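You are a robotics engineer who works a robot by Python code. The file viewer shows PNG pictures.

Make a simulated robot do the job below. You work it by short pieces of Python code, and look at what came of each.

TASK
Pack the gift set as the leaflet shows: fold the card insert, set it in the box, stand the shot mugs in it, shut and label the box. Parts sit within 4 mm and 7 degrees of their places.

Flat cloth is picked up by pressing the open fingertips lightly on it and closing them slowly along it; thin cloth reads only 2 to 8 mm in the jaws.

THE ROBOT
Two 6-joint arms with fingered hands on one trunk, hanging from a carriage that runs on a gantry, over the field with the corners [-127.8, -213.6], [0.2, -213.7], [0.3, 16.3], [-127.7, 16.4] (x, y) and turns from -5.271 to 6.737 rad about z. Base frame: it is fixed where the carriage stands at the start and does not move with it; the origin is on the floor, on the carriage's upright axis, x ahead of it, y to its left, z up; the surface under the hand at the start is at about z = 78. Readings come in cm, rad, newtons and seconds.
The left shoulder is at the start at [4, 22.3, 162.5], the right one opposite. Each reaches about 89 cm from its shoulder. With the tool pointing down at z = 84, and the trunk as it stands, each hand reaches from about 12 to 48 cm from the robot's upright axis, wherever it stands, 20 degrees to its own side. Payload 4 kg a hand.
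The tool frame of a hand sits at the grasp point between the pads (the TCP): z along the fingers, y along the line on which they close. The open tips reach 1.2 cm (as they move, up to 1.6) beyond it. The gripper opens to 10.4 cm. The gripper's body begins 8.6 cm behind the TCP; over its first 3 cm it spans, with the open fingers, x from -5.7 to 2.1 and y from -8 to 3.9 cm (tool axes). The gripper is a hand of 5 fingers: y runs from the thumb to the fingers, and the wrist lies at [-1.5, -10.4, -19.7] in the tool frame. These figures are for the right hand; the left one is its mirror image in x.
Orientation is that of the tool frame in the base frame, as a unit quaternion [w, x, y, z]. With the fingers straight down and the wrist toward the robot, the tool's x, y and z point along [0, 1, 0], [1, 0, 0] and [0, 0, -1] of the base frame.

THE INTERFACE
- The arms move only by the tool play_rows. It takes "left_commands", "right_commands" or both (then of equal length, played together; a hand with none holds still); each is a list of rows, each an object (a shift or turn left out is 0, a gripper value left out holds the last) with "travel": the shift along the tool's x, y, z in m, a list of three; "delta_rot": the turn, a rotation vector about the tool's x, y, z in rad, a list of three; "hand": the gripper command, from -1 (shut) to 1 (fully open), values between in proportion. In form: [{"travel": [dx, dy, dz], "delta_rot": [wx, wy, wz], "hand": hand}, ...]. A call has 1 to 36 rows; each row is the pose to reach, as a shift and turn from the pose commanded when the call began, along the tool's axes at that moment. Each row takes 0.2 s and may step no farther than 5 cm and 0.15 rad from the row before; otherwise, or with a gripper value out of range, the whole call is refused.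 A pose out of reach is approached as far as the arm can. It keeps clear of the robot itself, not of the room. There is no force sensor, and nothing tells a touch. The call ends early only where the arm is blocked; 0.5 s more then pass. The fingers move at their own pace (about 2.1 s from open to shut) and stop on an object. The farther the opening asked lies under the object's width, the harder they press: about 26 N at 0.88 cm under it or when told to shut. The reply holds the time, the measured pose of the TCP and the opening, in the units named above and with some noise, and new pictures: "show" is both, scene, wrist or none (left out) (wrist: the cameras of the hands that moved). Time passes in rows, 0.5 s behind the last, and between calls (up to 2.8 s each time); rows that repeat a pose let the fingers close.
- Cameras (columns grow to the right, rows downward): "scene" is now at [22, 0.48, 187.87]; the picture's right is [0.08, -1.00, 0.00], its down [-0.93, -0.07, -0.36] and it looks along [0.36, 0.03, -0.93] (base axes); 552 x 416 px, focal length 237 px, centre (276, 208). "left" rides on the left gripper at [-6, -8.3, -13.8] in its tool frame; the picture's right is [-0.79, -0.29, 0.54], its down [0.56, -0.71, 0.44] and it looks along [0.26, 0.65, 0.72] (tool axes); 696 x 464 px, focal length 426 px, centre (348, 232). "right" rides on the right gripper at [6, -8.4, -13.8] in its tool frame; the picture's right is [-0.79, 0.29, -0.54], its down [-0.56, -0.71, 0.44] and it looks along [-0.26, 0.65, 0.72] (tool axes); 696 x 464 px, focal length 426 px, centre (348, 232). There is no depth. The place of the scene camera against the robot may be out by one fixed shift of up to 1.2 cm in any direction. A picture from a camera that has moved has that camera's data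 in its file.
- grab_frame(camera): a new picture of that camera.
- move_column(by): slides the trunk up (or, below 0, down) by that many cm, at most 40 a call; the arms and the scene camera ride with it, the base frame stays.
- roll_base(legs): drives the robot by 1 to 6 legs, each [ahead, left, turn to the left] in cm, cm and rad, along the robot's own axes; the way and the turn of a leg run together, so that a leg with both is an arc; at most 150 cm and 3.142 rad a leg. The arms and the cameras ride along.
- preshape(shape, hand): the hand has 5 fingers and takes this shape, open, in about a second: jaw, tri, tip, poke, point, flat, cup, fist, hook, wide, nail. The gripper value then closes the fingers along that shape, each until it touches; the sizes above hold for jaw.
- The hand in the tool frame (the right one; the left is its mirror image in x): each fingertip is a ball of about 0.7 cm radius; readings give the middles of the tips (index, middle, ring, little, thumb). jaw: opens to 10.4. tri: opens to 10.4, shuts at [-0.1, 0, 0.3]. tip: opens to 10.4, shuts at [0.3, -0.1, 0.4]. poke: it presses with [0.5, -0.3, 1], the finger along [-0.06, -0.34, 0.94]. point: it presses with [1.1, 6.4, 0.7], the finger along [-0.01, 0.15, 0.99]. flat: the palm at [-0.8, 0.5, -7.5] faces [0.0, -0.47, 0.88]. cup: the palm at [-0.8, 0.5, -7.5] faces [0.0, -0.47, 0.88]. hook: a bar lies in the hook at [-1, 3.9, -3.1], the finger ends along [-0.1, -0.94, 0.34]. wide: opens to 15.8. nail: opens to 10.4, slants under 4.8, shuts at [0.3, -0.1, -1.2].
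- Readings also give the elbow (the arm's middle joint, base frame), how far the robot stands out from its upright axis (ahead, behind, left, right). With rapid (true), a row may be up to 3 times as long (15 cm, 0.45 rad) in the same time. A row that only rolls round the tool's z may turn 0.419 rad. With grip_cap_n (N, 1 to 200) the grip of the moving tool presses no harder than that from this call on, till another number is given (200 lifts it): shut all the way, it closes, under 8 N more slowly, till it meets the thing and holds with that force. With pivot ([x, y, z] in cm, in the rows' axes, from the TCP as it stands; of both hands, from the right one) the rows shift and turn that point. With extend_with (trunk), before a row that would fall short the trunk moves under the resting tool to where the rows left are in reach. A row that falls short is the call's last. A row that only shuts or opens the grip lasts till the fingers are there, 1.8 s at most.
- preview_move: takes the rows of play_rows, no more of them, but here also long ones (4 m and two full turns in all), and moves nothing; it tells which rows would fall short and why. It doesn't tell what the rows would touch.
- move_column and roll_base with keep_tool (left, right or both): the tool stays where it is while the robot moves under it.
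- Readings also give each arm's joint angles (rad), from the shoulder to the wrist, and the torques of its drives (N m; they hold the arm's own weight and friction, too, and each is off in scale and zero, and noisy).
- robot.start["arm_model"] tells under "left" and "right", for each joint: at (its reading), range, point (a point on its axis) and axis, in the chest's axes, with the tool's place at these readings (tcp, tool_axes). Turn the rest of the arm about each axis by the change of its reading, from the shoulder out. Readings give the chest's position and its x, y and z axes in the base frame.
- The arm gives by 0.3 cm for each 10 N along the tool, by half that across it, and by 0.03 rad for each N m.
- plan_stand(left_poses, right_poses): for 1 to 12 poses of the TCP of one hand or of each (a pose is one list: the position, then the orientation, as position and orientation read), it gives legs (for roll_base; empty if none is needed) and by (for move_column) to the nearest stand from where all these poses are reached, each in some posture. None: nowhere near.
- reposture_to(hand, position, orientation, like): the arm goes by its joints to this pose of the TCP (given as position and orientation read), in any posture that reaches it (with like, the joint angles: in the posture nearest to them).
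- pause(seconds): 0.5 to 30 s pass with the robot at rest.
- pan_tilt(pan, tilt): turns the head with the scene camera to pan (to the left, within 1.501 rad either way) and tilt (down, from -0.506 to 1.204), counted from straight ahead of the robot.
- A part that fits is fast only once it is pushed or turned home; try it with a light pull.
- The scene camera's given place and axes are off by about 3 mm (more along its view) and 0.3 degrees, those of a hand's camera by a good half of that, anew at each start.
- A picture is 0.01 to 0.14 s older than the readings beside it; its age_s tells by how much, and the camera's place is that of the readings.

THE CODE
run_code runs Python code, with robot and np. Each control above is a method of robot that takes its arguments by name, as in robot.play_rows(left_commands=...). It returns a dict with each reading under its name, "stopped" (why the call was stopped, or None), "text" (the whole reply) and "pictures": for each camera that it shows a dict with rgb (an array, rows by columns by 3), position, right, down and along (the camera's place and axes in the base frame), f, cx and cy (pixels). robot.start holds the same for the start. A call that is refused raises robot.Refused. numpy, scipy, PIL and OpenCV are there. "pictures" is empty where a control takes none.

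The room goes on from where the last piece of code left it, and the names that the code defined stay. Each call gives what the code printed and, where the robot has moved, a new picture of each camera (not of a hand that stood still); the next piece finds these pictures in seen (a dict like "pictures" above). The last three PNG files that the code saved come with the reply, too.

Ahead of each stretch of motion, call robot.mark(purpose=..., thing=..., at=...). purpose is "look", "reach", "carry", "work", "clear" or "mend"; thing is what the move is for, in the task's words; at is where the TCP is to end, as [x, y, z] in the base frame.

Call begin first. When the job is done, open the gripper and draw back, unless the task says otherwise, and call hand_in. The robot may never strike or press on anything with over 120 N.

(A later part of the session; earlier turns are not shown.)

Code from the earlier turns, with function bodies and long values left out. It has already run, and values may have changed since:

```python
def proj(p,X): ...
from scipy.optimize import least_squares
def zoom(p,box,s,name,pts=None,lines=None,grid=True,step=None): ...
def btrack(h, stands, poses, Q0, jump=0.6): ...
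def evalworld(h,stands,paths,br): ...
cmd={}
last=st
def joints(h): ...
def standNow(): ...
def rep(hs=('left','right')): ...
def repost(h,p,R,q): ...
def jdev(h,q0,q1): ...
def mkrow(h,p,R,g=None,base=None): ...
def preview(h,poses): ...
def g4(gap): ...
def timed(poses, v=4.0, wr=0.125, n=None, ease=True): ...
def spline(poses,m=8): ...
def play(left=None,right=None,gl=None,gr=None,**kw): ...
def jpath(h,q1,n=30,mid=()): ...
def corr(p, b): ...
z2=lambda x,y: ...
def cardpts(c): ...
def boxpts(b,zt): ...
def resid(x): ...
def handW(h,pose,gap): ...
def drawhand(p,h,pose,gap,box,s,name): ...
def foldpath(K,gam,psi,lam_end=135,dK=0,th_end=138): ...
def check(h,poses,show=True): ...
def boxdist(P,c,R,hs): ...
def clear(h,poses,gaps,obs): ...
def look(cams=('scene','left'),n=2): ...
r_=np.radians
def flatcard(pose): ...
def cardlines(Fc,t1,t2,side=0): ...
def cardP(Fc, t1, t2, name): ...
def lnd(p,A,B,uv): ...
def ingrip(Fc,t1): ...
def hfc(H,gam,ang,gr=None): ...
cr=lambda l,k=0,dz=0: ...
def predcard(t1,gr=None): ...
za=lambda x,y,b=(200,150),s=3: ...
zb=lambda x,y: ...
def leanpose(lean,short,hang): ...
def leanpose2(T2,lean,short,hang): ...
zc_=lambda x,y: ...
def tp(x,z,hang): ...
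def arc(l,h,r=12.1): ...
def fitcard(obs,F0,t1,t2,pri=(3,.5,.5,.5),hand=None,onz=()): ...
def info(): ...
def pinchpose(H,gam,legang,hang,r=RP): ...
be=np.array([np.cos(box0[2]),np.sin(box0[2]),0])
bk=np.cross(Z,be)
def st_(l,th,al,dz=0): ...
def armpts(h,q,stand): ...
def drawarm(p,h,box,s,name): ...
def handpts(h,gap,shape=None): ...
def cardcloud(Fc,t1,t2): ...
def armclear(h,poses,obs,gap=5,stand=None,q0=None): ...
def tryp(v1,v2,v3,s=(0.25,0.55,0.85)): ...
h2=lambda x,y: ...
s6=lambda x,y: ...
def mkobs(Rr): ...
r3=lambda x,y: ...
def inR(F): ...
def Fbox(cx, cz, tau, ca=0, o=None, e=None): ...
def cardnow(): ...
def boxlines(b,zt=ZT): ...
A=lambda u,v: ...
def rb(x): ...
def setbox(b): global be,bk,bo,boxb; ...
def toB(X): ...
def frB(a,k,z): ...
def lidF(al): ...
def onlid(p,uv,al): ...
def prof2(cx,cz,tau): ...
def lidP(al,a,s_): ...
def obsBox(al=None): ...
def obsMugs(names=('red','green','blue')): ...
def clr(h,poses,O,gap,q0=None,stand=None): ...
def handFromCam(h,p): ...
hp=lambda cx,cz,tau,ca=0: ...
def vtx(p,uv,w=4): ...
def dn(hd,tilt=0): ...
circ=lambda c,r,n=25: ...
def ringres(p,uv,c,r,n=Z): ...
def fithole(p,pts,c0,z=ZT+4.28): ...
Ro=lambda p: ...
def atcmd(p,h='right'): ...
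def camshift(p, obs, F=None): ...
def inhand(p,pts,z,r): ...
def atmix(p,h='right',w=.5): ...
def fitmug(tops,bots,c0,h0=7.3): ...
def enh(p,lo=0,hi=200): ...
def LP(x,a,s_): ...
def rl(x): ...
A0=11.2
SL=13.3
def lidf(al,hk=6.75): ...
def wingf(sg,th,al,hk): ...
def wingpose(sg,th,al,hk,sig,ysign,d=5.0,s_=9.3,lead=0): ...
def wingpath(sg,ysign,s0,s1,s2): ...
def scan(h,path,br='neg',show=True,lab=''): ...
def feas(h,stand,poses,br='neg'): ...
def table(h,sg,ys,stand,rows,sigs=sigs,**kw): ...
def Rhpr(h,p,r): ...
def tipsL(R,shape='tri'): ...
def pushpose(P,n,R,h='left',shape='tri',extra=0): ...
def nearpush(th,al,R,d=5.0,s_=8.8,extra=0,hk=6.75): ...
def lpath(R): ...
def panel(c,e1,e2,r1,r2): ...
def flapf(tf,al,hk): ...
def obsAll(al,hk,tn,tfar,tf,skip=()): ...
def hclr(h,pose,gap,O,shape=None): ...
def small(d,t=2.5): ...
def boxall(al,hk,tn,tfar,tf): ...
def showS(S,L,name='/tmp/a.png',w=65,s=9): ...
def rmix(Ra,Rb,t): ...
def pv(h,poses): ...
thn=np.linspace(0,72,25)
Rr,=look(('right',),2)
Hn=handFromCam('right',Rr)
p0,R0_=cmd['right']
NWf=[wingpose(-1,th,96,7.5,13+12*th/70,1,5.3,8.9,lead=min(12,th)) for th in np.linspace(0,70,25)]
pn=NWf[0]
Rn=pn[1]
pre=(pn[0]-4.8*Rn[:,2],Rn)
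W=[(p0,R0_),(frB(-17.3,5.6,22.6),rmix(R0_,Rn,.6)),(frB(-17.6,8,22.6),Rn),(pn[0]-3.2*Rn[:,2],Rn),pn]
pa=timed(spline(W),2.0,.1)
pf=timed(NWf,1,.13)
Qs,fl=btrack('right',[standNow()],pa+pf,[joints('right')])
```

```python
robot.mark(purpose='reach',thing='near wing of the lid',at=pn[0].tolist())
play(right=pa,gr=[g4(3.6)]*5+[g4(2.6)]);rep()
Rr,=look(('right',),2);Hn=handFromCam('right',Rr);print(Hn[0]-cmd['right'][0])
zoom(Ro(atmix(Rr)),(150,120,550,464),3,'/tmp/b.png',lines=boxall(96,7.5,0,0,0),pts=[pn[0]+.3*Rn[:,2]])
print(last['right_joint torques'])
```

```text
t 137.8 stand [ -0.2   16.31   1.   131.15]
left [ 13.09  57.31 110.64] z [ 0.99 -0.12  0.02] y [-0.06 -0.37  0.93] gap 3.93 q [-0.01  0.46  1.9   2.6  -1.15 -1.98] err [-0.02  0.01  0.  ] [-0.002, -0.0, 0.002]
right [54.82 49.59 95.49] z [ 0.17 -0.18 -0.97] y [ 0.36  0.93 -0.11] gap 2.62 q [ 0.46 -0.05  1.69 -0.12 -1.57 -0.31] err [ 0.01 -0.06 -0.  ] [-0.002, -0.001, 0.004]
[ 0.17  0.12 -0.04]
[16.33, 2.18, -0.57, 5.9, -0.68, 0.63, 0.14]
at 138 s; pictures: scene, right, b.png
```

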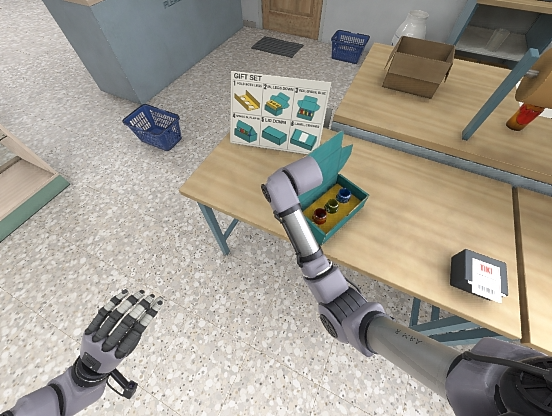

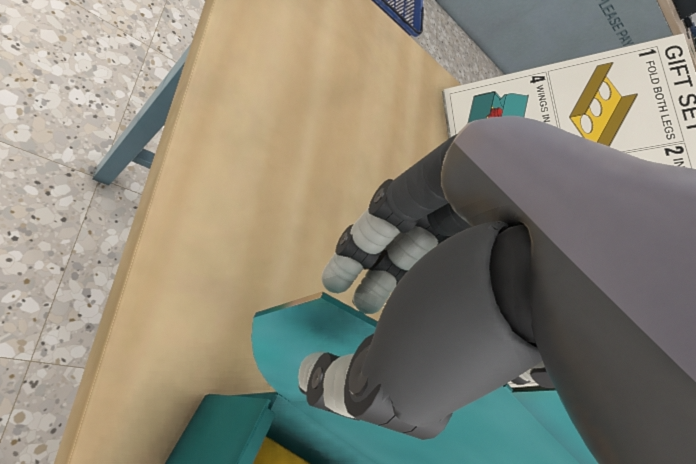

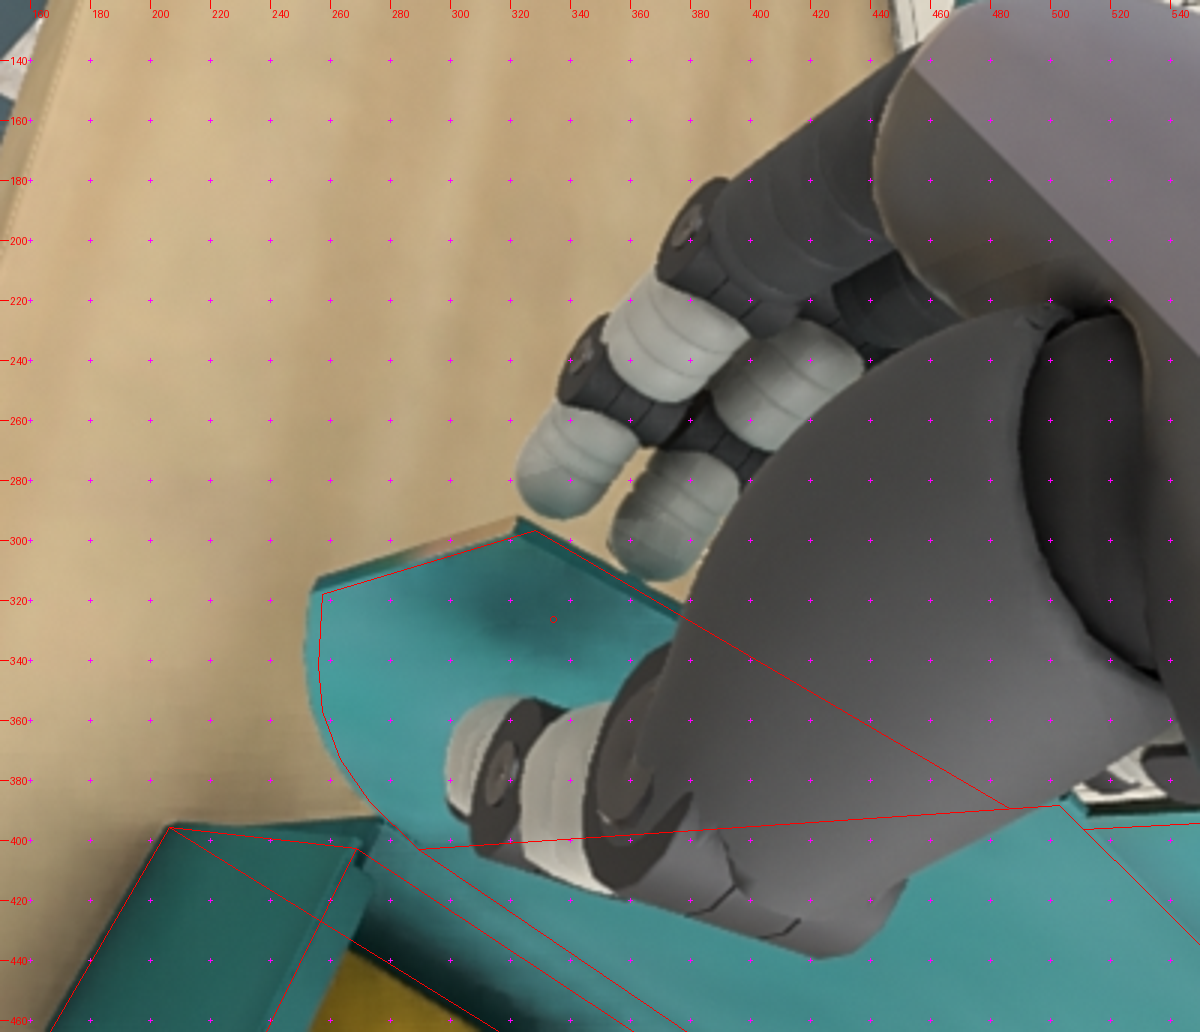

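```python
robot.mark(purpose='work',thing='near wing of the lid',at=NWf[-1][0].tolist())
play(right=[pn],gr=-1,grip_cap_n=200);print(last['right_finger_gap'],last['right_joint torques'])
def nwp(th,lead=12):return wingpose(-1,th,96,7.5,13+12*th/70,1,5.3,8.9,lead=min(lead,th))
pf=timed([nwp(t) for t in np.linspace(0,32,12)],1,.13)
play(right=pf);rep();print(last['right_joint torques'],last['right_fingertips'])
S,Rr=look(('scene','right'),2)
zoom(Ro(atmix(Rr)),(0,0,696,464),1.8,'/tmp/b.png',lines=boxall(96,7.5,32,0,0))
showS(S,boxall(96,7.5,32,0,0))
```

```text
0.01 [16.35, 2.11, -0.45, 5.84, -0.64, 0.45, 0.14]
t 141.2 stand [ -0.21  16.31   1.   131.15]
left [ 13.07  57.31 110.64] z [ 0.99 -0.12  0.02] y [-0.06 -0.37  0.93] gap 3.93 q [-0.01  0.47  1.9   2.6  -1.15 -1.98] err [-0.04  0.01  0.  ] [-0.002, -0.0, 0.002]
right [54.6  46.79 95.79] z [ 0.26  0.03 -0.97] y [-0.38  0.92 -0.08] gap 0.01 q [ 0.39  0.23  1.84  0.57 -1.67 -0.87] err [0.1  0.09 0.01] [-0.001, -0.002, -0.001]
[15.26, 6.73, -0.59, 5.43, -0.52, 0.49, 0.01] [[0.67, 0.71, 0.5], [-1.0, 0.46, 0.35], [-2.6, -0.48, -6.59], [-4.28, -0.78, -6.99], [0.05, -0.7, 0.31]]
at 141 s; pictures: scene, right, b.png, a.png
```

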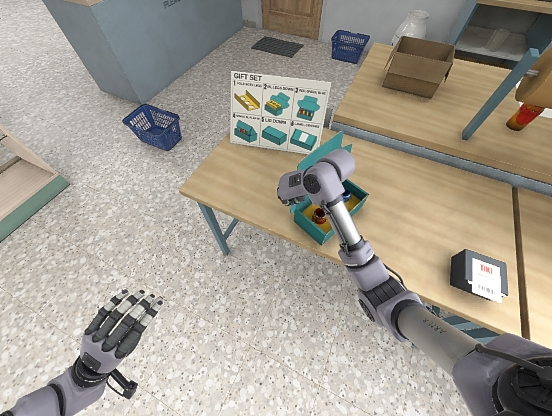

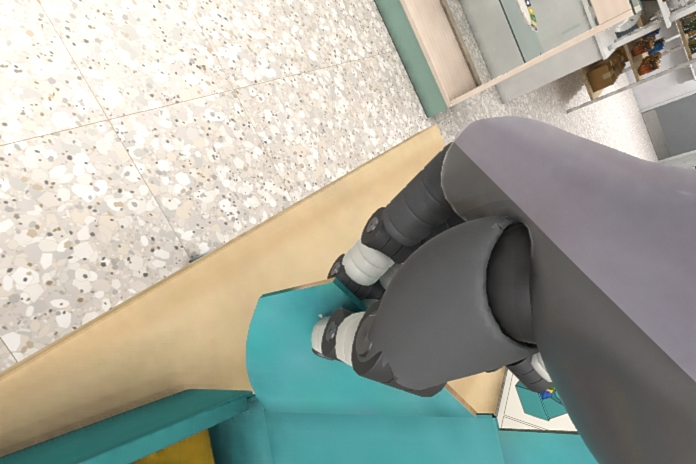

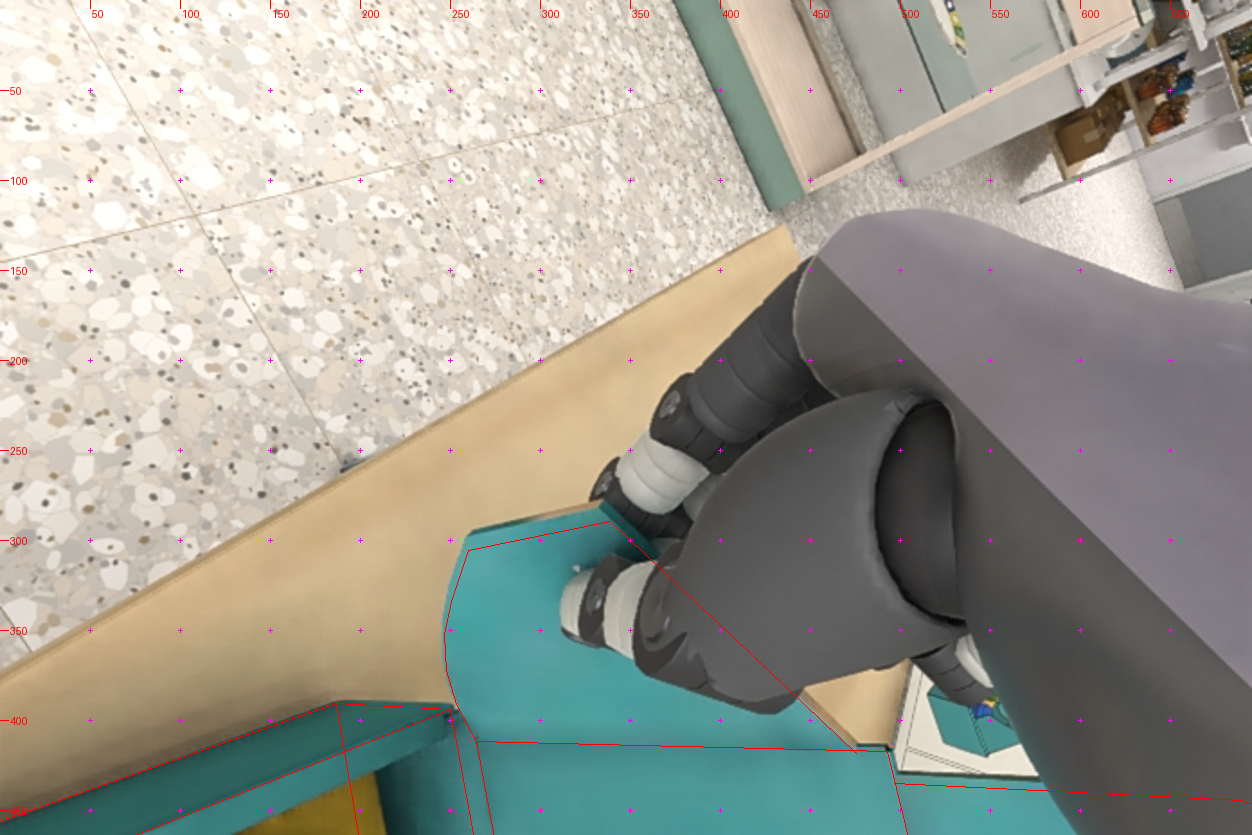

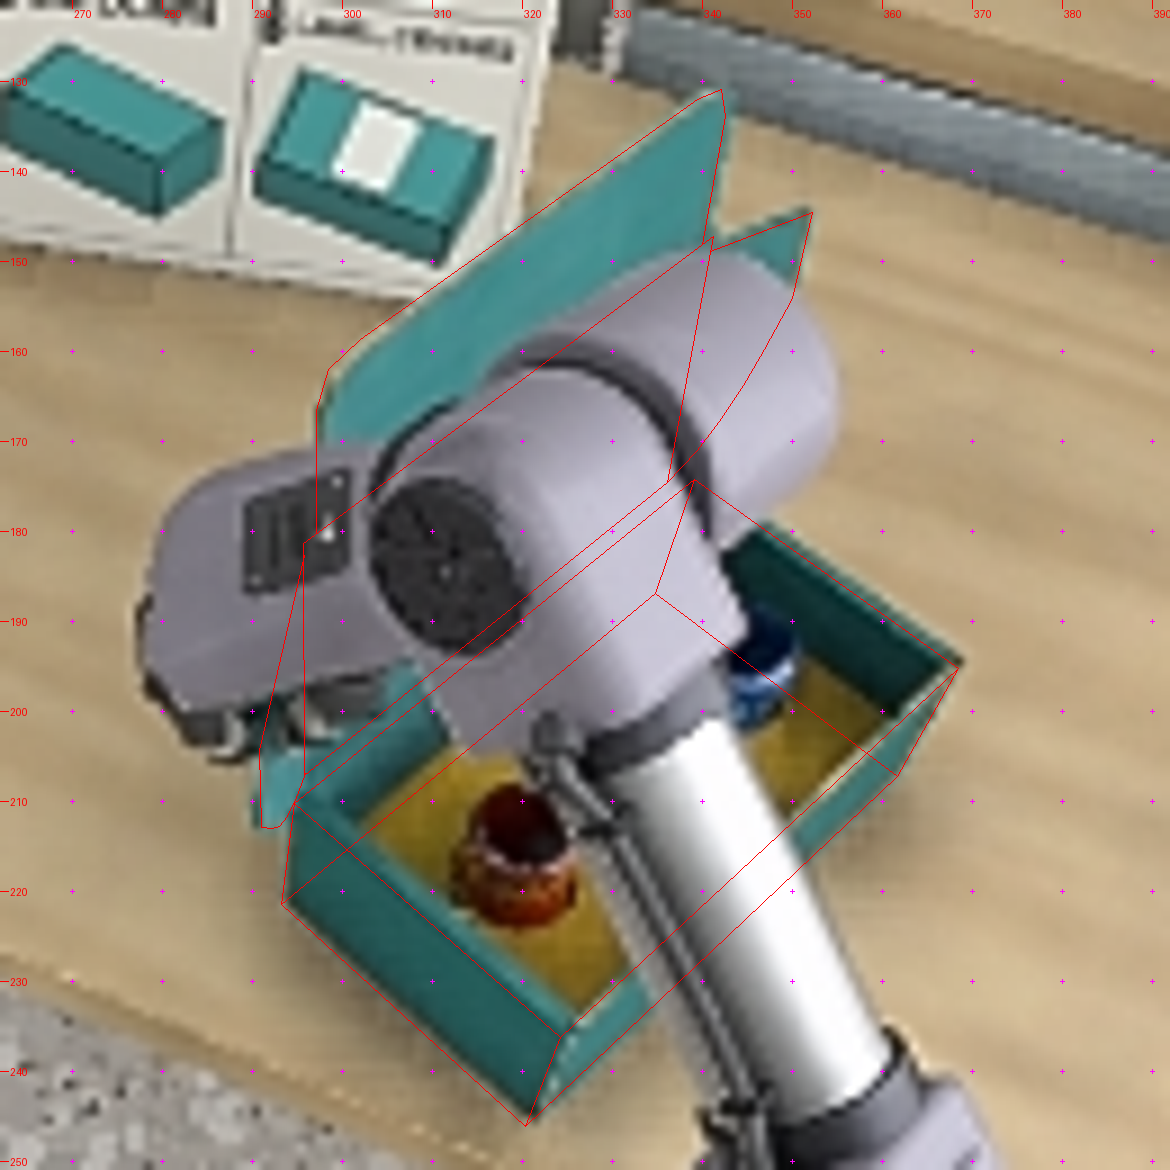

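```python
pf=timed([nwp(t,12-(t-32)/12) for t in np.linspace(32,78,12)],1,.13);check('right',pf)
if pv('right',pf):
    play(right=pf);rep();print(last['right_joint torques'],last['right_fingertips'])
    S,Rr=look(('scene','right'),2)
    zoom(Ro(atmix(Rr)),(0,0,696,464),1.8,'/tmp/b.png',lines=boxall(96,7.5,78,0,0))
    showS(S,boxall(96,7.5,78,0,0))
```

```text
right rows 8 fail -1 margin 0.27 maxstep 0.12 qend [ 0.42  0.53  1.68  1.23 -1.74 -1.52]
preview right 8 every row is in reach
t 143.2 stand [ -0.21  16.29   1.   131.15]
left [ 13.08  57.29 110.63] z [ 0.99 -0.12  0.02] y [-0.06 -0.37  0.93] gap 3.93 q [-0.01  0.46  1.9   2.6  -1.15 -1.98] err [-0.03 -0.01 -0.01] [-0.002, -0.0, 0.002]
right [56.91 43.08 96.06] z [ 0.15  0.31 -0.94] y [-0.9   0.43 -0.  ] gap 0.01 q [ 0.43  0.53  1.68  1.24 -1.74 -1.52] err [ 0.09 -0.08  0.04] [0.001, 0.003, 0.002]
[16.08, 10.23, -0.67, 5.26, 0.17, 0.51, 0.1] [[0.67, 0.71, 0.5], [-0.99, 0.49, 0.3], [-2.64, -0.38, -6.53], [-4.28, -0.78, -6.99], [0.04, -0.48, 0.27]]
at 143 s; pictures: scene, right, b.png, a.png
```

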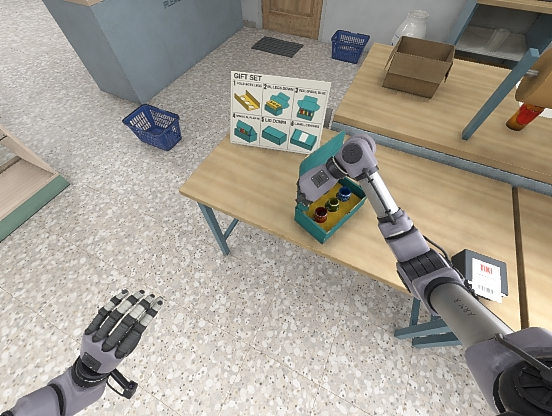

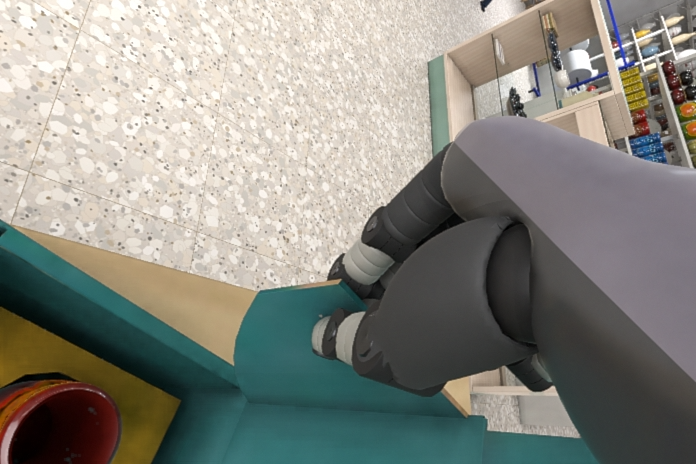

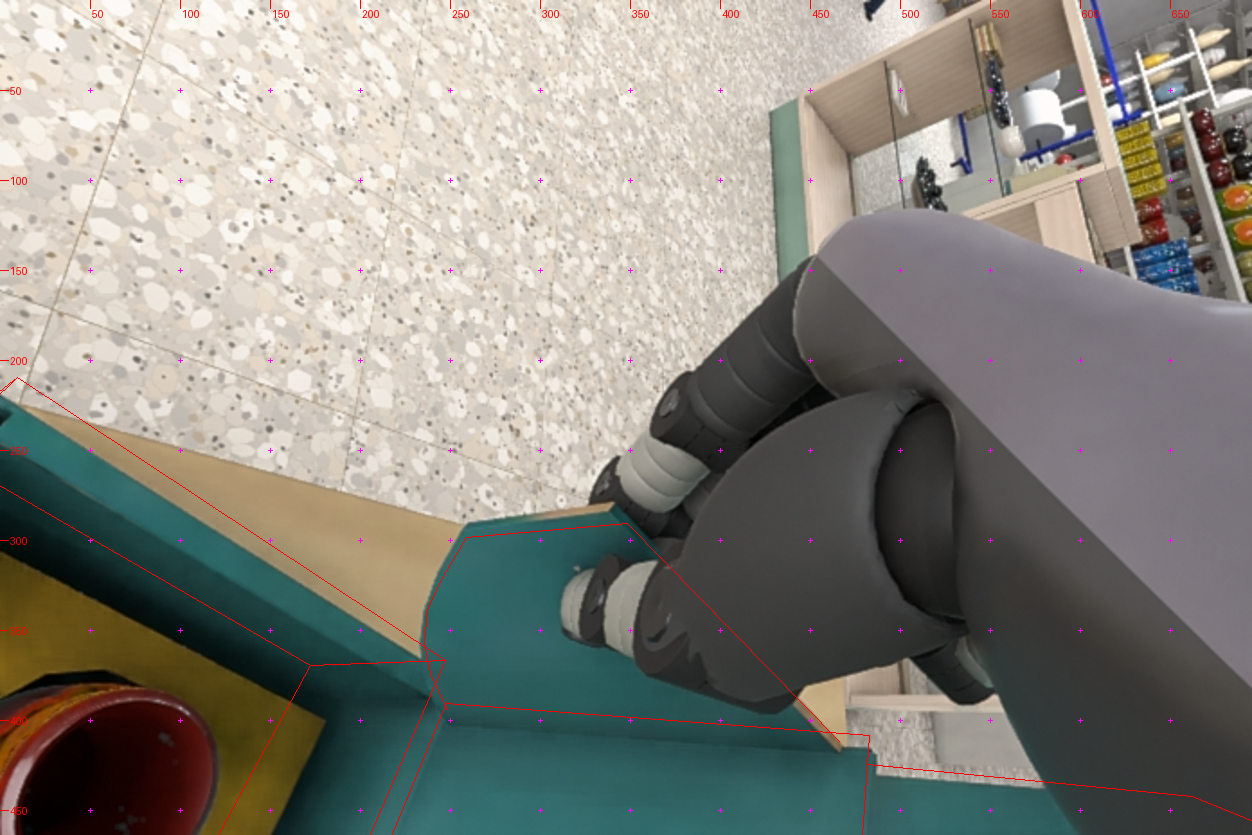

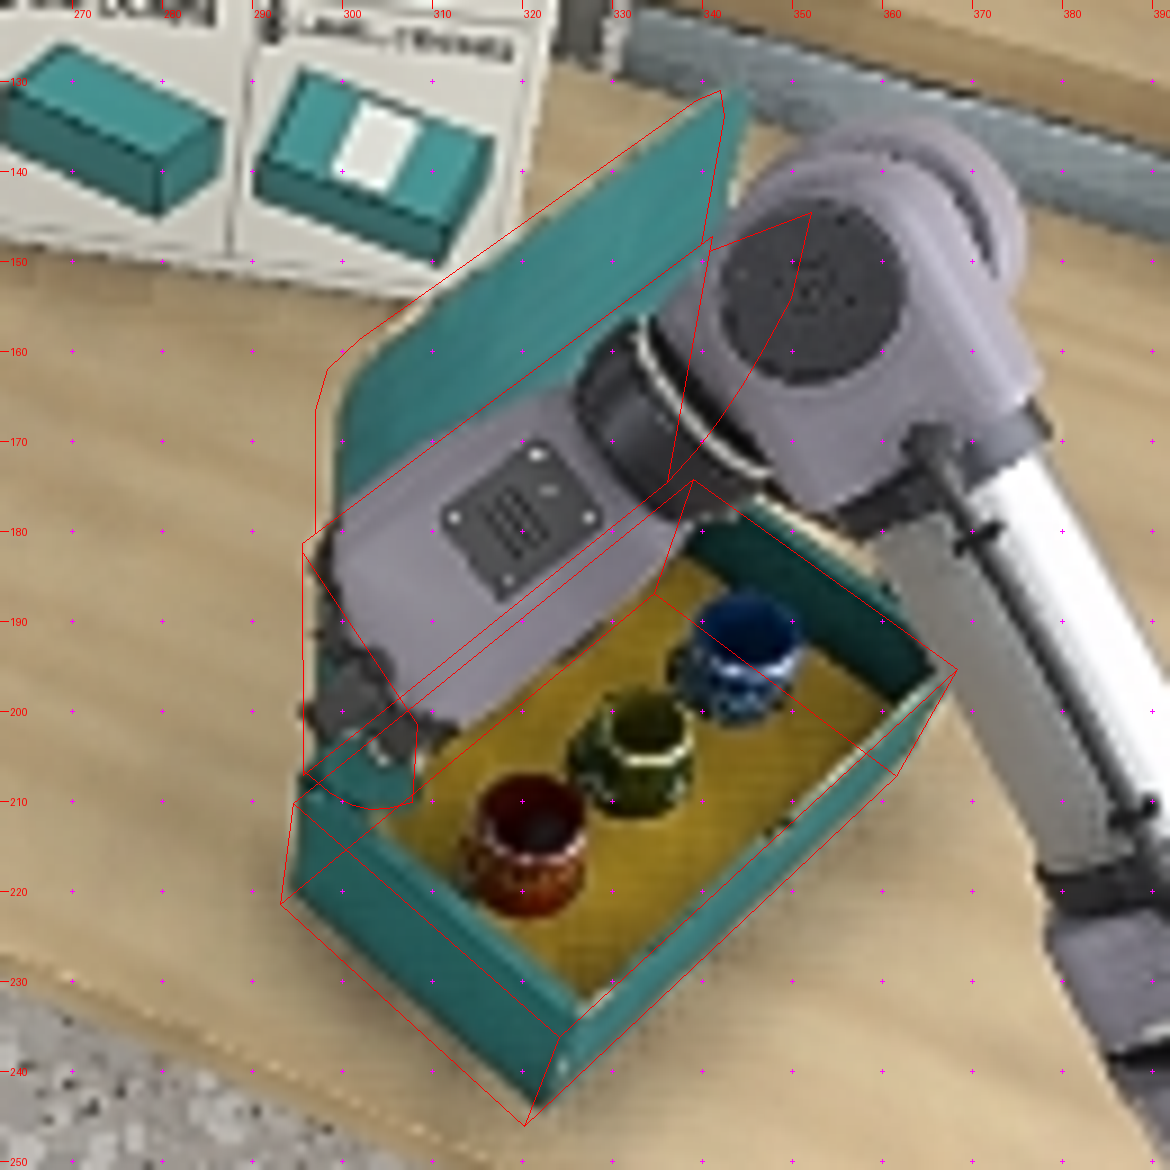

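```python
p0,R0_=cmd['right']
pf0=wingpose(1,0,96,7.5,-10,1,5.3,9.2);Rf=pf0[1]
W=[(p0,R0_),(p0-3*R0_[:,2],R0_),(frB(-9,-2,23),rmix(R0_,Rf,.15)),(frB(4,-3,24),rmix(R0_,Rf,.6)),(frB(15.5,1,23.5),Rf)]
pa=timed(spline(W),3.6,.14);ok=check('right',pa)
print([small(hclr('right',p,3.6,obsAll(96,7.5,60,0,0,('nw',)))) for p in pa])
if ok and pv('right',pa):
    robot.mark(purpose='clear',thing='near wing of the lid',at=(p0-3*R0_[:,2]).tolist())
    play(right=[(p0,R0_)],gr=g4(2.0))
    robot.mark(purpose='reach',thing='far wing of the lid',at=pf0[0].tolist())
    play(right=pa,gr=[g4(2.6)]*2+[g4(3.6)]);rep()
    S,Rr=look(('scene','right'),3)
    zoom(Ro(atmix(Rr)),(0,0,696,464),1.8,'/tmp/b.png',lines=boxall(96,7.5,39,0,0))
    showS(S,None)
```

```text
right rows 14 fail -1 margin 0.26 maxstep 0.16 qend [ 0.63  0.77  1.26  0.74 -1.41 -0.48]
[{}, {}, {}, {}, {}, {}, {}, {}, {}, {}, {}, {}, {}, {}]
preview right 14 every row is in reach
t 148.3 stand [ -0.21  16.3    1.   131.15]
left [ 13.08  57.3  110.63] z [ 0.99 -0.12  0.02] y [-0.06 -0.37  0.93] gap 3.93 q [-0.01  0.46  1.9   2.6  -1.15 -1.98] err [-0.03  0.   -0.01] [-0.002, -0.0, 0.002]
right [ 81.97  30.94 101.57] z [ 0.12 -0.16 -0.98] y [ 0.36  0.93 -0.1 ] gap 3.64 q [ 0.64  0.76  1.25  0.74 -1.41 -0.49] err [0.15 0.17 0.02] [0.001, -0.001, 0.002]
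at 148 s; pictures: scene, right, b.png, a.png
```

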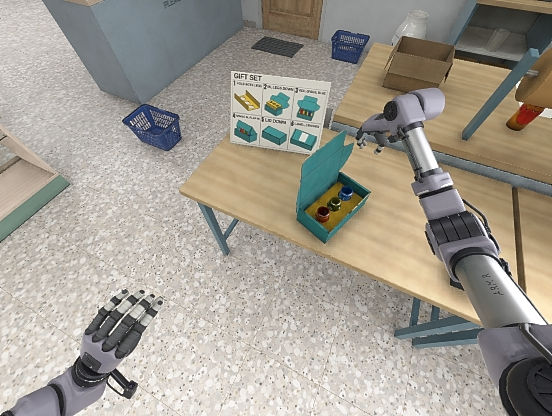

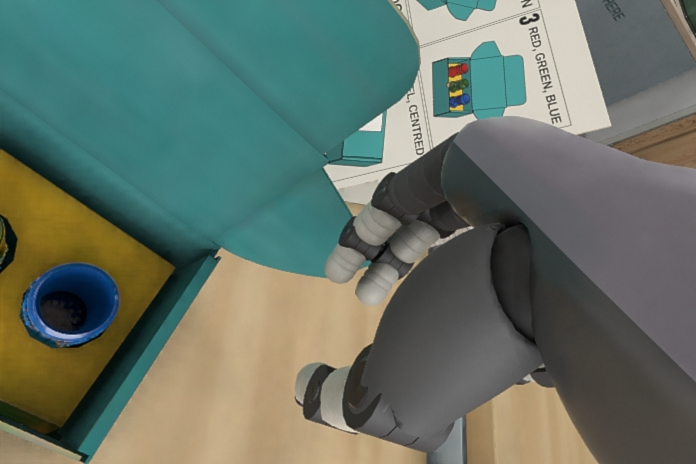

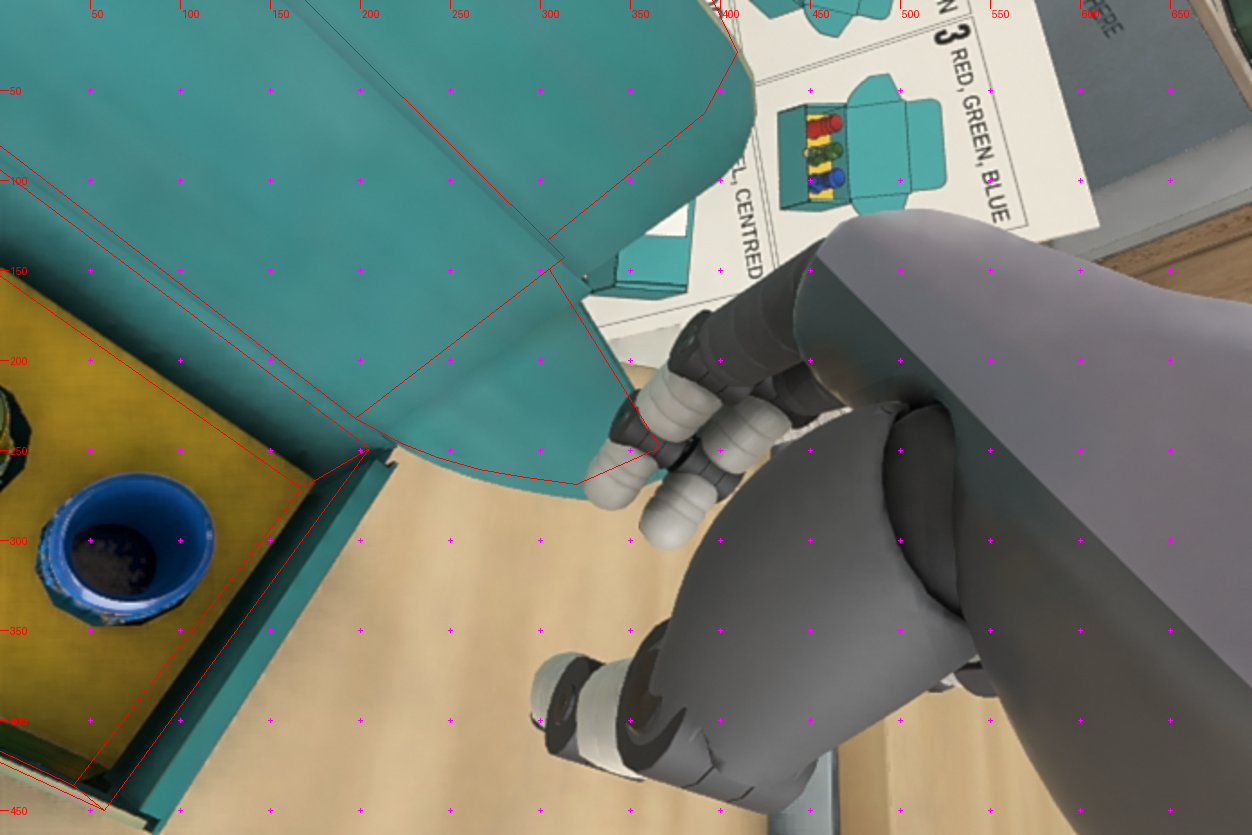

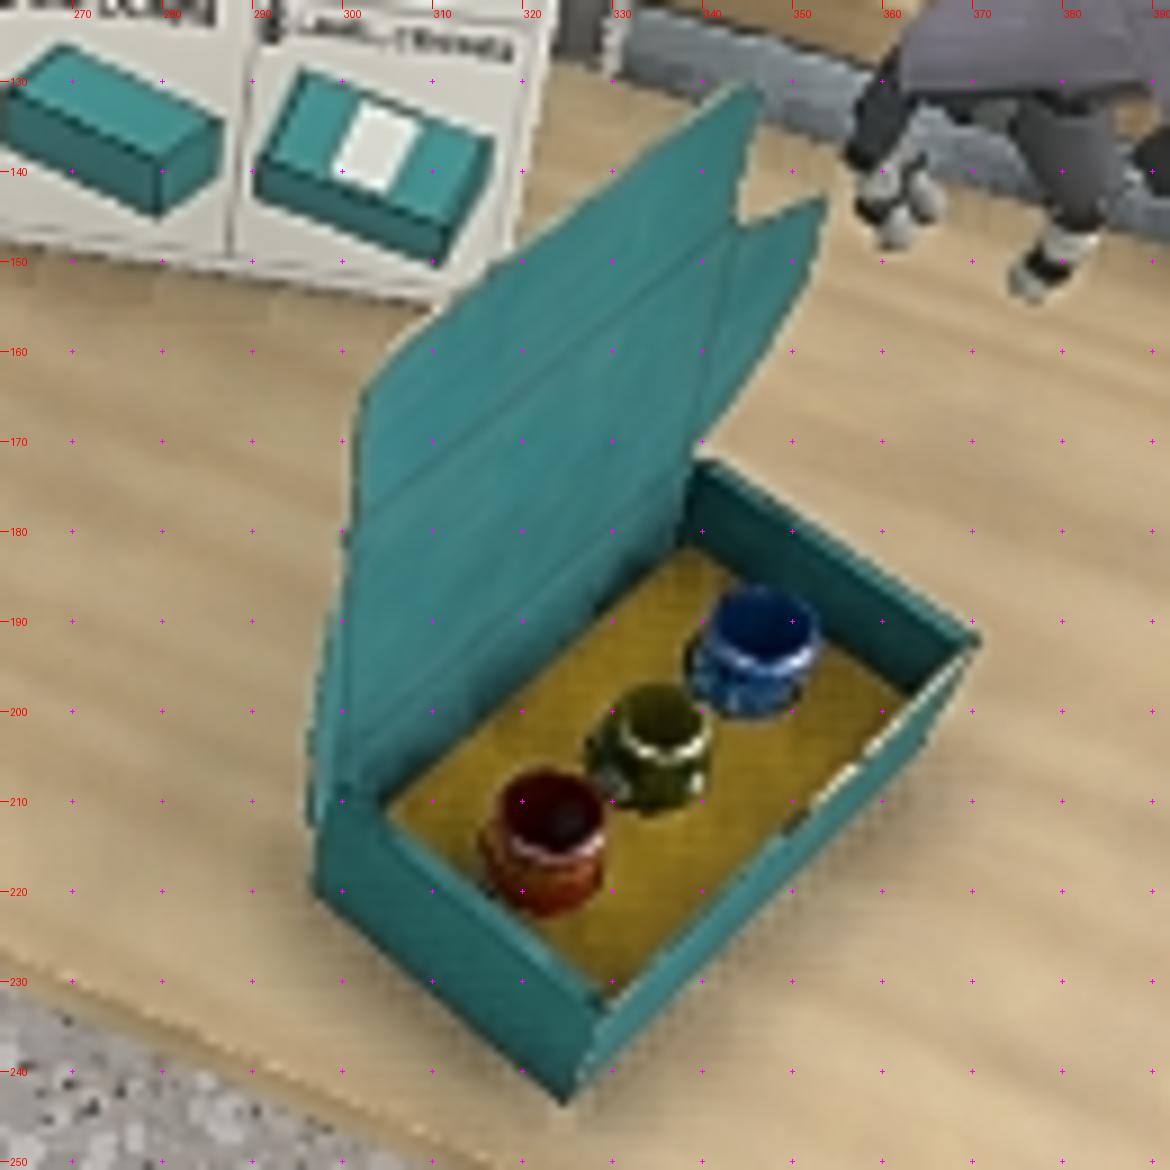

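```python
Rm2=Ro(atmix(Rr))
zoom(Rm2,(150,120,420,300),4.5,'/tmp/a.png');zoom(Rm2,(0,330,200,464),5,'/tmp/b.png')
def fitall(obs,x0,pri=(2,2,.2,.4,.15,1,1,1)):
    # x: box x,y,yaw, hk, al, near, far, flap (rad)
    keep=boxb.copy()
    def P_(nm,x):
        al,hk=np.degrees(x[4]),x[3]
        if nm[0]=='b':return frB(*nm[1:])
        if nm[0]=='l':o_,u,m=lidf(al,hk);return o_+nm[1]*be+nm[2]*u+(nm[3] if len(nm)>3 else .15)*m
        if nm[0] in'nf':c,u,w,n=wingf(-1 if nm[0]=='n' else 1,np.degrees(x[5] if nm[0]=='n' else x[6]),al,hk);return c+nm[1]*w+nm[2]*u+(nm[3] if len(nm)>3 else -.15)*n
        c,f,n=flapf(np.degrees(x[7]),al,hk);return c+nm[1]*be+nm[2]*f+(nm[3] if len(nm)>3 else -.15)*n
    def res(x):
        setbox([*x[:3],*keep[3:]]);r=[]
        for o in obs:
            sg=.6 if o[0]['f']<300 else 2.5
            if len(o)==3:r+=list((proj(o[0],P_(o[1],x))-np.array(o[2]))/sg)
            else:r.append(lnd(o[0],P_(o[1],x),P_(o[2],x),np.array(o[3],float))/sg)
        return np.r_[r,(x-x0)/np.array(pri)]
    s=least_squares(res,x0,loss='soft_l1');x=s.x;setbox([*x[:3],*keep[3:]]);sd=np.sqrt(np.diag(np.linalg.inv(s.jac.T@s.jac)))
    print('res',np.round(s.fun[:-8],1));print('box',x[:2],'yaw %.1f'%np.degrees(x[2]),'hk %.2f'%x[3],'al,near,far,flap',np.degrees(x[4:]),'sd',sd[:2],sd[3],np.degrees(sd[[2,4,5,6,7]]));return x
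X0=np.r_[boxb[:3],7.3,r_(np.array([95,40,0,0]))]
ob=[(S,('b',-12.35,-6.93,0),(324.5,243.8)),(S,('b',-12.35,6.93,0),(297,220)),(S,('b',12.35,-6.93,8.13),(371,192)),(S,('b',12.35,6.93,8.13),(341,172)),(S,('b',-12.35,-6.93,8.13),(328.5,233.7)),
(S,('f',7.05,10.35),(353.8,142.7)),(S,('f',0,12.6),(344.5,146.3)),(S,('n',7.05,5.86),(296.3,212)),(S,('l',-A0,SL),(300.3,180.5)),
(Rm2,('l',A0,SL),(329,156.5)),(Rm2,('f',0,12.6),(322.5,167)),(Rm2,('l',A0,0),(214,243)),(Rm2,('b',12.35,6.93,8.13),(220.5,257.5)),(Rm2,('b',12.35,-6.93,8.13),(86,464)),(Rm2,('f',0,12.6),('f',7.05,10.35),(351,215))]
XB=fitall(ob,X0,(2,2,.2,.4,.15,1,.03,.03))
showS(S,boxall(np.degrees(XB[4]),XB[3],np.degrees(XB[5]),0,0),'/tmp/c.png')
```

```text
res [-0.1  0.7 -0.7  0.5 -0.4  1.2 -0.   0.6  0.2  0.9  0.4  0.1 -1.8  1.6 -0.   0.  -0.5 -0.1  0.9  2.2  0.   0.4 -0.4 -0.   0.1  0.8  1.1 -1.   0.6]
box [68.36 34.82] yaw -20.2 hk 7.52 al,near,far,flap [95.17 33.84 -0.18  0.  ] sd [0.07 0.09] 0.2023679433654149 [0.28 1.06 1.9  1.38 1.72]
at 148 s; pictures: a.png, b.png, c.png
```

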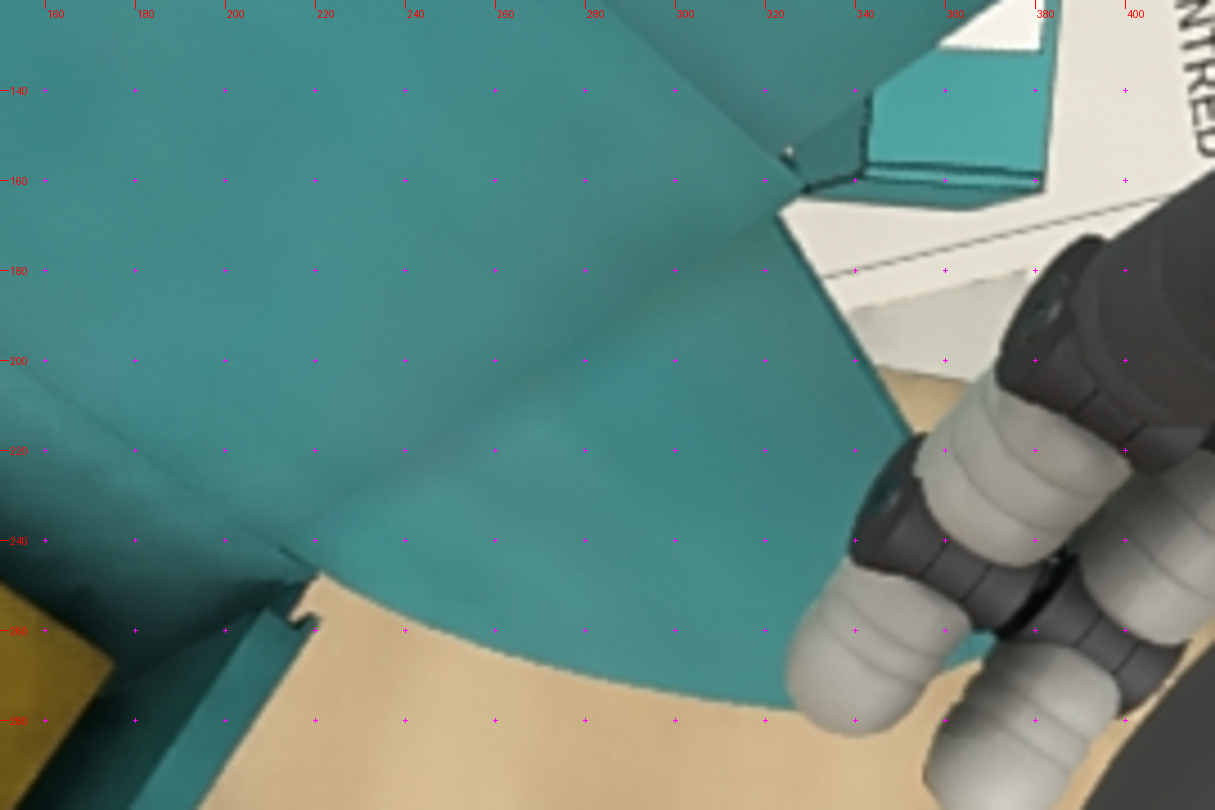

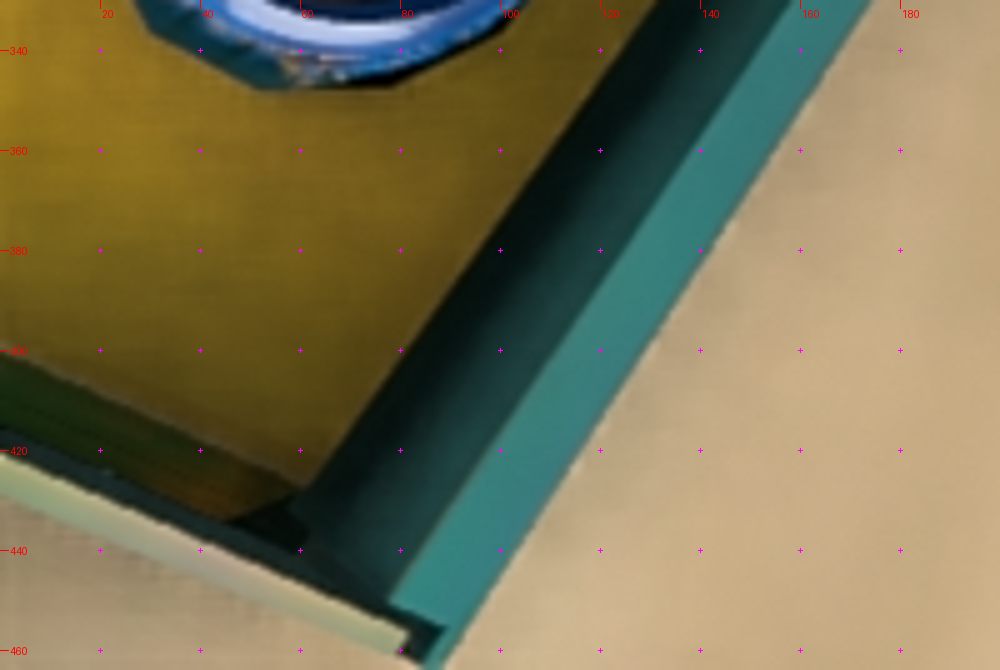

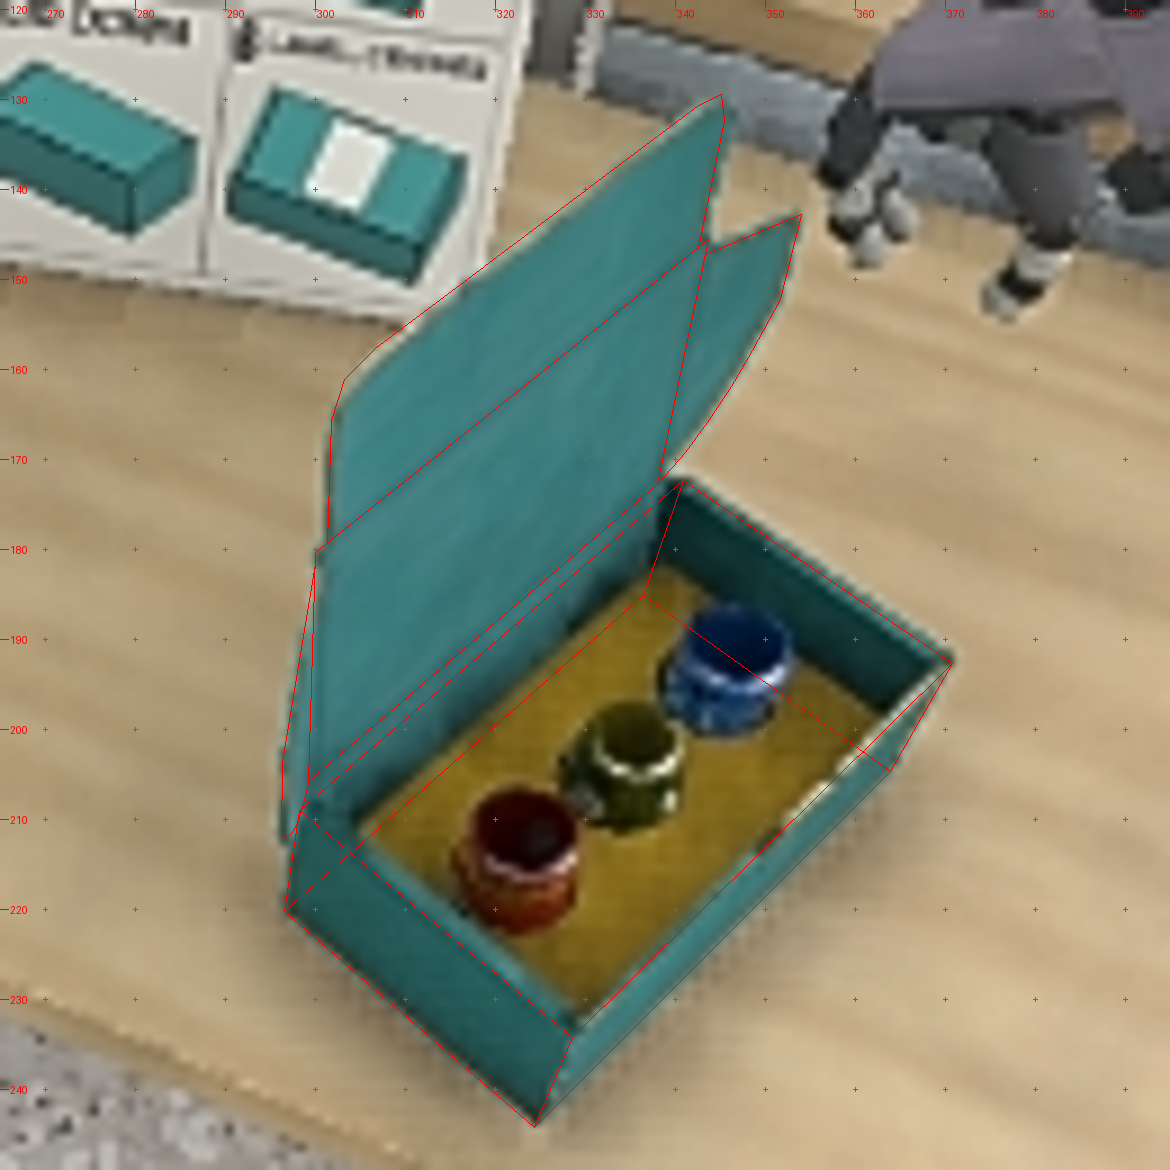

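```python
AL0,HK0=95.2,7.5
def fwp(th):
    t=min(1,th/60);return wingpose(1,th,AL0-(AL0-89.5)*t,HK0-(HK0-6.7)*t,-13+35*th/96,1,5.2,9.1,lead=min(12,th,3+(96-th)/4))
pf0=fwp(0);Rf=pf0[1];p0,R0_=cmd['right'];print(toB(p0),toB(pf0[0]),toB(pf0[0]-4.8*Rf[:,2]))
W=[(p0,R0_),(frB(15.9,4.8,23),rmix(R0_,Rf,.7)),(frB(15.8,8.2,22.3),Rf),(pf0[0]-3.0*Rf[:,2]+.2*be,Rf),pf0]
pa=timed(spline(W),2.2,.1);pf=timed([fwp(t) for t in np.linspace(0,96,33)],1,.13)
Qs,fl=btrack('right',[standNow()],pa+pf,[joints('right')]);print(fl,Qs[:,0,[0,1,2,4]].T)
print([small(hclr('right',p,3.6,obsAll(AL0,HK0,34,0,0))) for p in pa])
pv('right',pa+pf)
qe=Qs[-1,0]
for zz in(131.15,127,124):
  for hd in(0.42,0.47,0.52):
    st=(-0.2,16.3,hd,zz)
    LW_=[wingpose(1,96-6*t,89.5-42*t,6.7,22,1,5.2,9.1) for t in np.linspace(0,1,7)]
    m,Q=evalworld('right',[st],[LW_],'neg')
    R1=Rhpr(-40,25,10);m2,Q2=evalworld('left',[st],[[nearpush(th,90,R1) for th in(30,52,75,97)]+[nearpush(92,al,R1,4.5,9.3) for al in(70,47)]],'neg')
    R2=Rhpr(-32,38,-15);m3,Q3=feas('left',st,[pushpose(frB(-9,7,6.5),bk,R2)])
    print(zz,hd,'R',m,Q[0,0,:3],'L',m2,Q2[0,3,:3],Q2[0,-1,:3],'back',m3,Q3[0,:3])
```

```text
[14.03  0.84 23.5 ] [16.33  8.5  17.65] [15.25  8.93 22.31]
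[-1] [[ 0.67  0.74  0.83  0.92  1.    1.03  1.06  1.07  1.03  0.97  0.91  0.87  0.82  0.76  0.71  0.65  0.6   0.55  0.5   0.46  0.42  0.39  0.38  0.38]
 [ 0.75  0.71  0.66  0.61  0.57  0.55  0.55  0.55  0.55  0.55  0.54  0.54  0.55  0.56  0.57  0.58  0.59  0.6   0.6   0.59  0.58  0.56  0.53  0.52]
 [ 1.22  1.11  0.98  0.86  0.72  0.61  0.51  0.46  0.53  0.63  0.71  0.77  0.85  0.92  1.    1.07  1.14  1.21  1.27  1.32  1.37  1.41  1.44  1.44]
 [-1.4  -1.38 -1.33 -1.29 -1.22 -1.14 -1.08 -1.05 -1.07 -1.08 -1.09 -1.11 -1.13 -1.16 -1.18 -1.21 -1.23 -1.25 -1.28 -1.31 -1.33 -1.36 -1.39 -1.4 ]]
[{}, {}, {'flap': 2.1}, {'flap': 1.5, 'fw': 2.0}, {'flap': 1.7, 'fw': 2.1}, {'flap': 1.0, 'fw': 1.7}, {'flap': 1.1, 'fw': 1.6}, {'flap': 1.3, 'fw': 1.3}]
preview right 24 every row is in reach
131.15 0.42 R [0.2] [ 1.   -0.2   0.49] L [0.33] [ 0.56 -0.02  0.99] [ 0.49 -0.07  0.93] back [-1.] [ 0.67 -0.03  0.61]
131.15 0.47 R [0.25] [ 0.93 -0.16  0.64] L [0.29] [ 0.61 -0.07  0.9 ] [ 0.55 -0.11  0.83] back [-1.] [ 0.76 -0.06  0.44]
131.15 0.52 R [0.29] [ 0.88 -0.11  0.75] L [0.25] [ 0.68 -0.11  0.78] [ 0.62 -0.15  0.69] back [-1.] [ 0.66 -0.12  0.68]
127 0.42 R [0.19] [ 1.   -0.21  0.63] L [0.32] [ 0.51 -0.03  1.2 ] [ 0.42 -0.08  1.17] back [0.35] [ 0.6  -0.05  0.87]
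127 0.47 R [0.24] [ 0.95 -0.16  0.75] L [0.27] [ 0.56 -0.08  1.12] [ 0.46 -0.13  1.1 ] back [0.31] [ 0.67 -0.09  0.75]
127 0.52 R [0.29] [ 0.9  -0.11  0.85] L [0.23] [ 0.6  -0.13  1.04] [ 0.51 -0.18  1.02] back [0.28] [ 0.78 -0.12  0.53]
124 0.42 R [0.19] [ 1.02 -0.22  0.7 ] L [0.3] [ 0.5  -0.04  1.31] [ 0.4  -0.1   1.31] back [0.33] [ 0.55 -0.07  1.05]
124 0.47 R [0.23] [ 0.97 -0.17  0.81] L [0.25] [ 0.54 -0.09  1.24] [ 0.43 -0.15  1.24] back [0.29] [ 0.6  -0.11  0.96]
124 0.52 R [0.28] [ 0.93 -0.12  0.9 ] L [0.21] [ 0.58 -0.14  1.17] [ 0.47 -0.19  1.18] back [0.25] [ 0.66 -0.15  0.86]
at 148 s; pictures: scene
```

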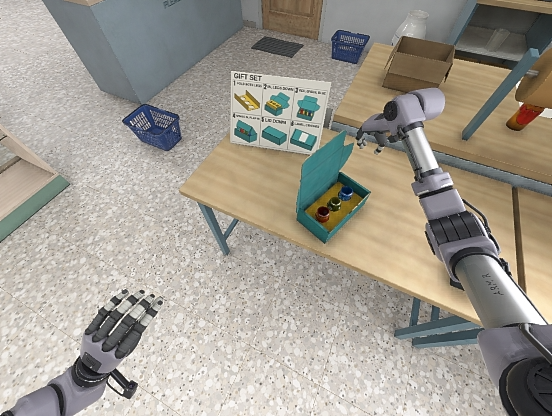

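```python
robot.mark(purpose='reach',thing='far wing of the lid',at=pf0[0].tolist())
play(right=pa,gr=[g4(3.6)]*6+[g4(2.6)]);rep()
Rr,=look(('right',),2);Hn=handFromCam('right',Rr);print(Hn[0]-cmd['right'][0])
zoom(Ro(atmix(Rr)),(100,120,550,464),2.8,'/tmp/b.png',lines=boxall(AL0,HK0,34,0,0),pts=[pf0[0]+.3*Rf[:,2]])
```

```text
t 150.4 stand [ -0.21  16.31   1.   131.15]
left [ 13.08  57.3  110.63] z [ 0.99 -0.12  0.02] y [-0.06 -0.37  0.93] gap 3.93 q [-0.01  0.46  1.9   2.6  -1.15 -1.98] err [-0.03  0.   -0.01] [-0.0, -0.001, 0.004]
right [86.74 37.37 95.81] z [ 0.18 -0.16 -0.97] y [ 0.34  0.93 -0.09] gap 2.71 q [ 1.11  0.54  0.41  0.48 -1.03 -0.86] err [0.11 0.2  0.11] [-0.001, 0.001, -0.001]
[0.19 0.23 0.01]
at 150 s; pictures: scene, right, b.png
```

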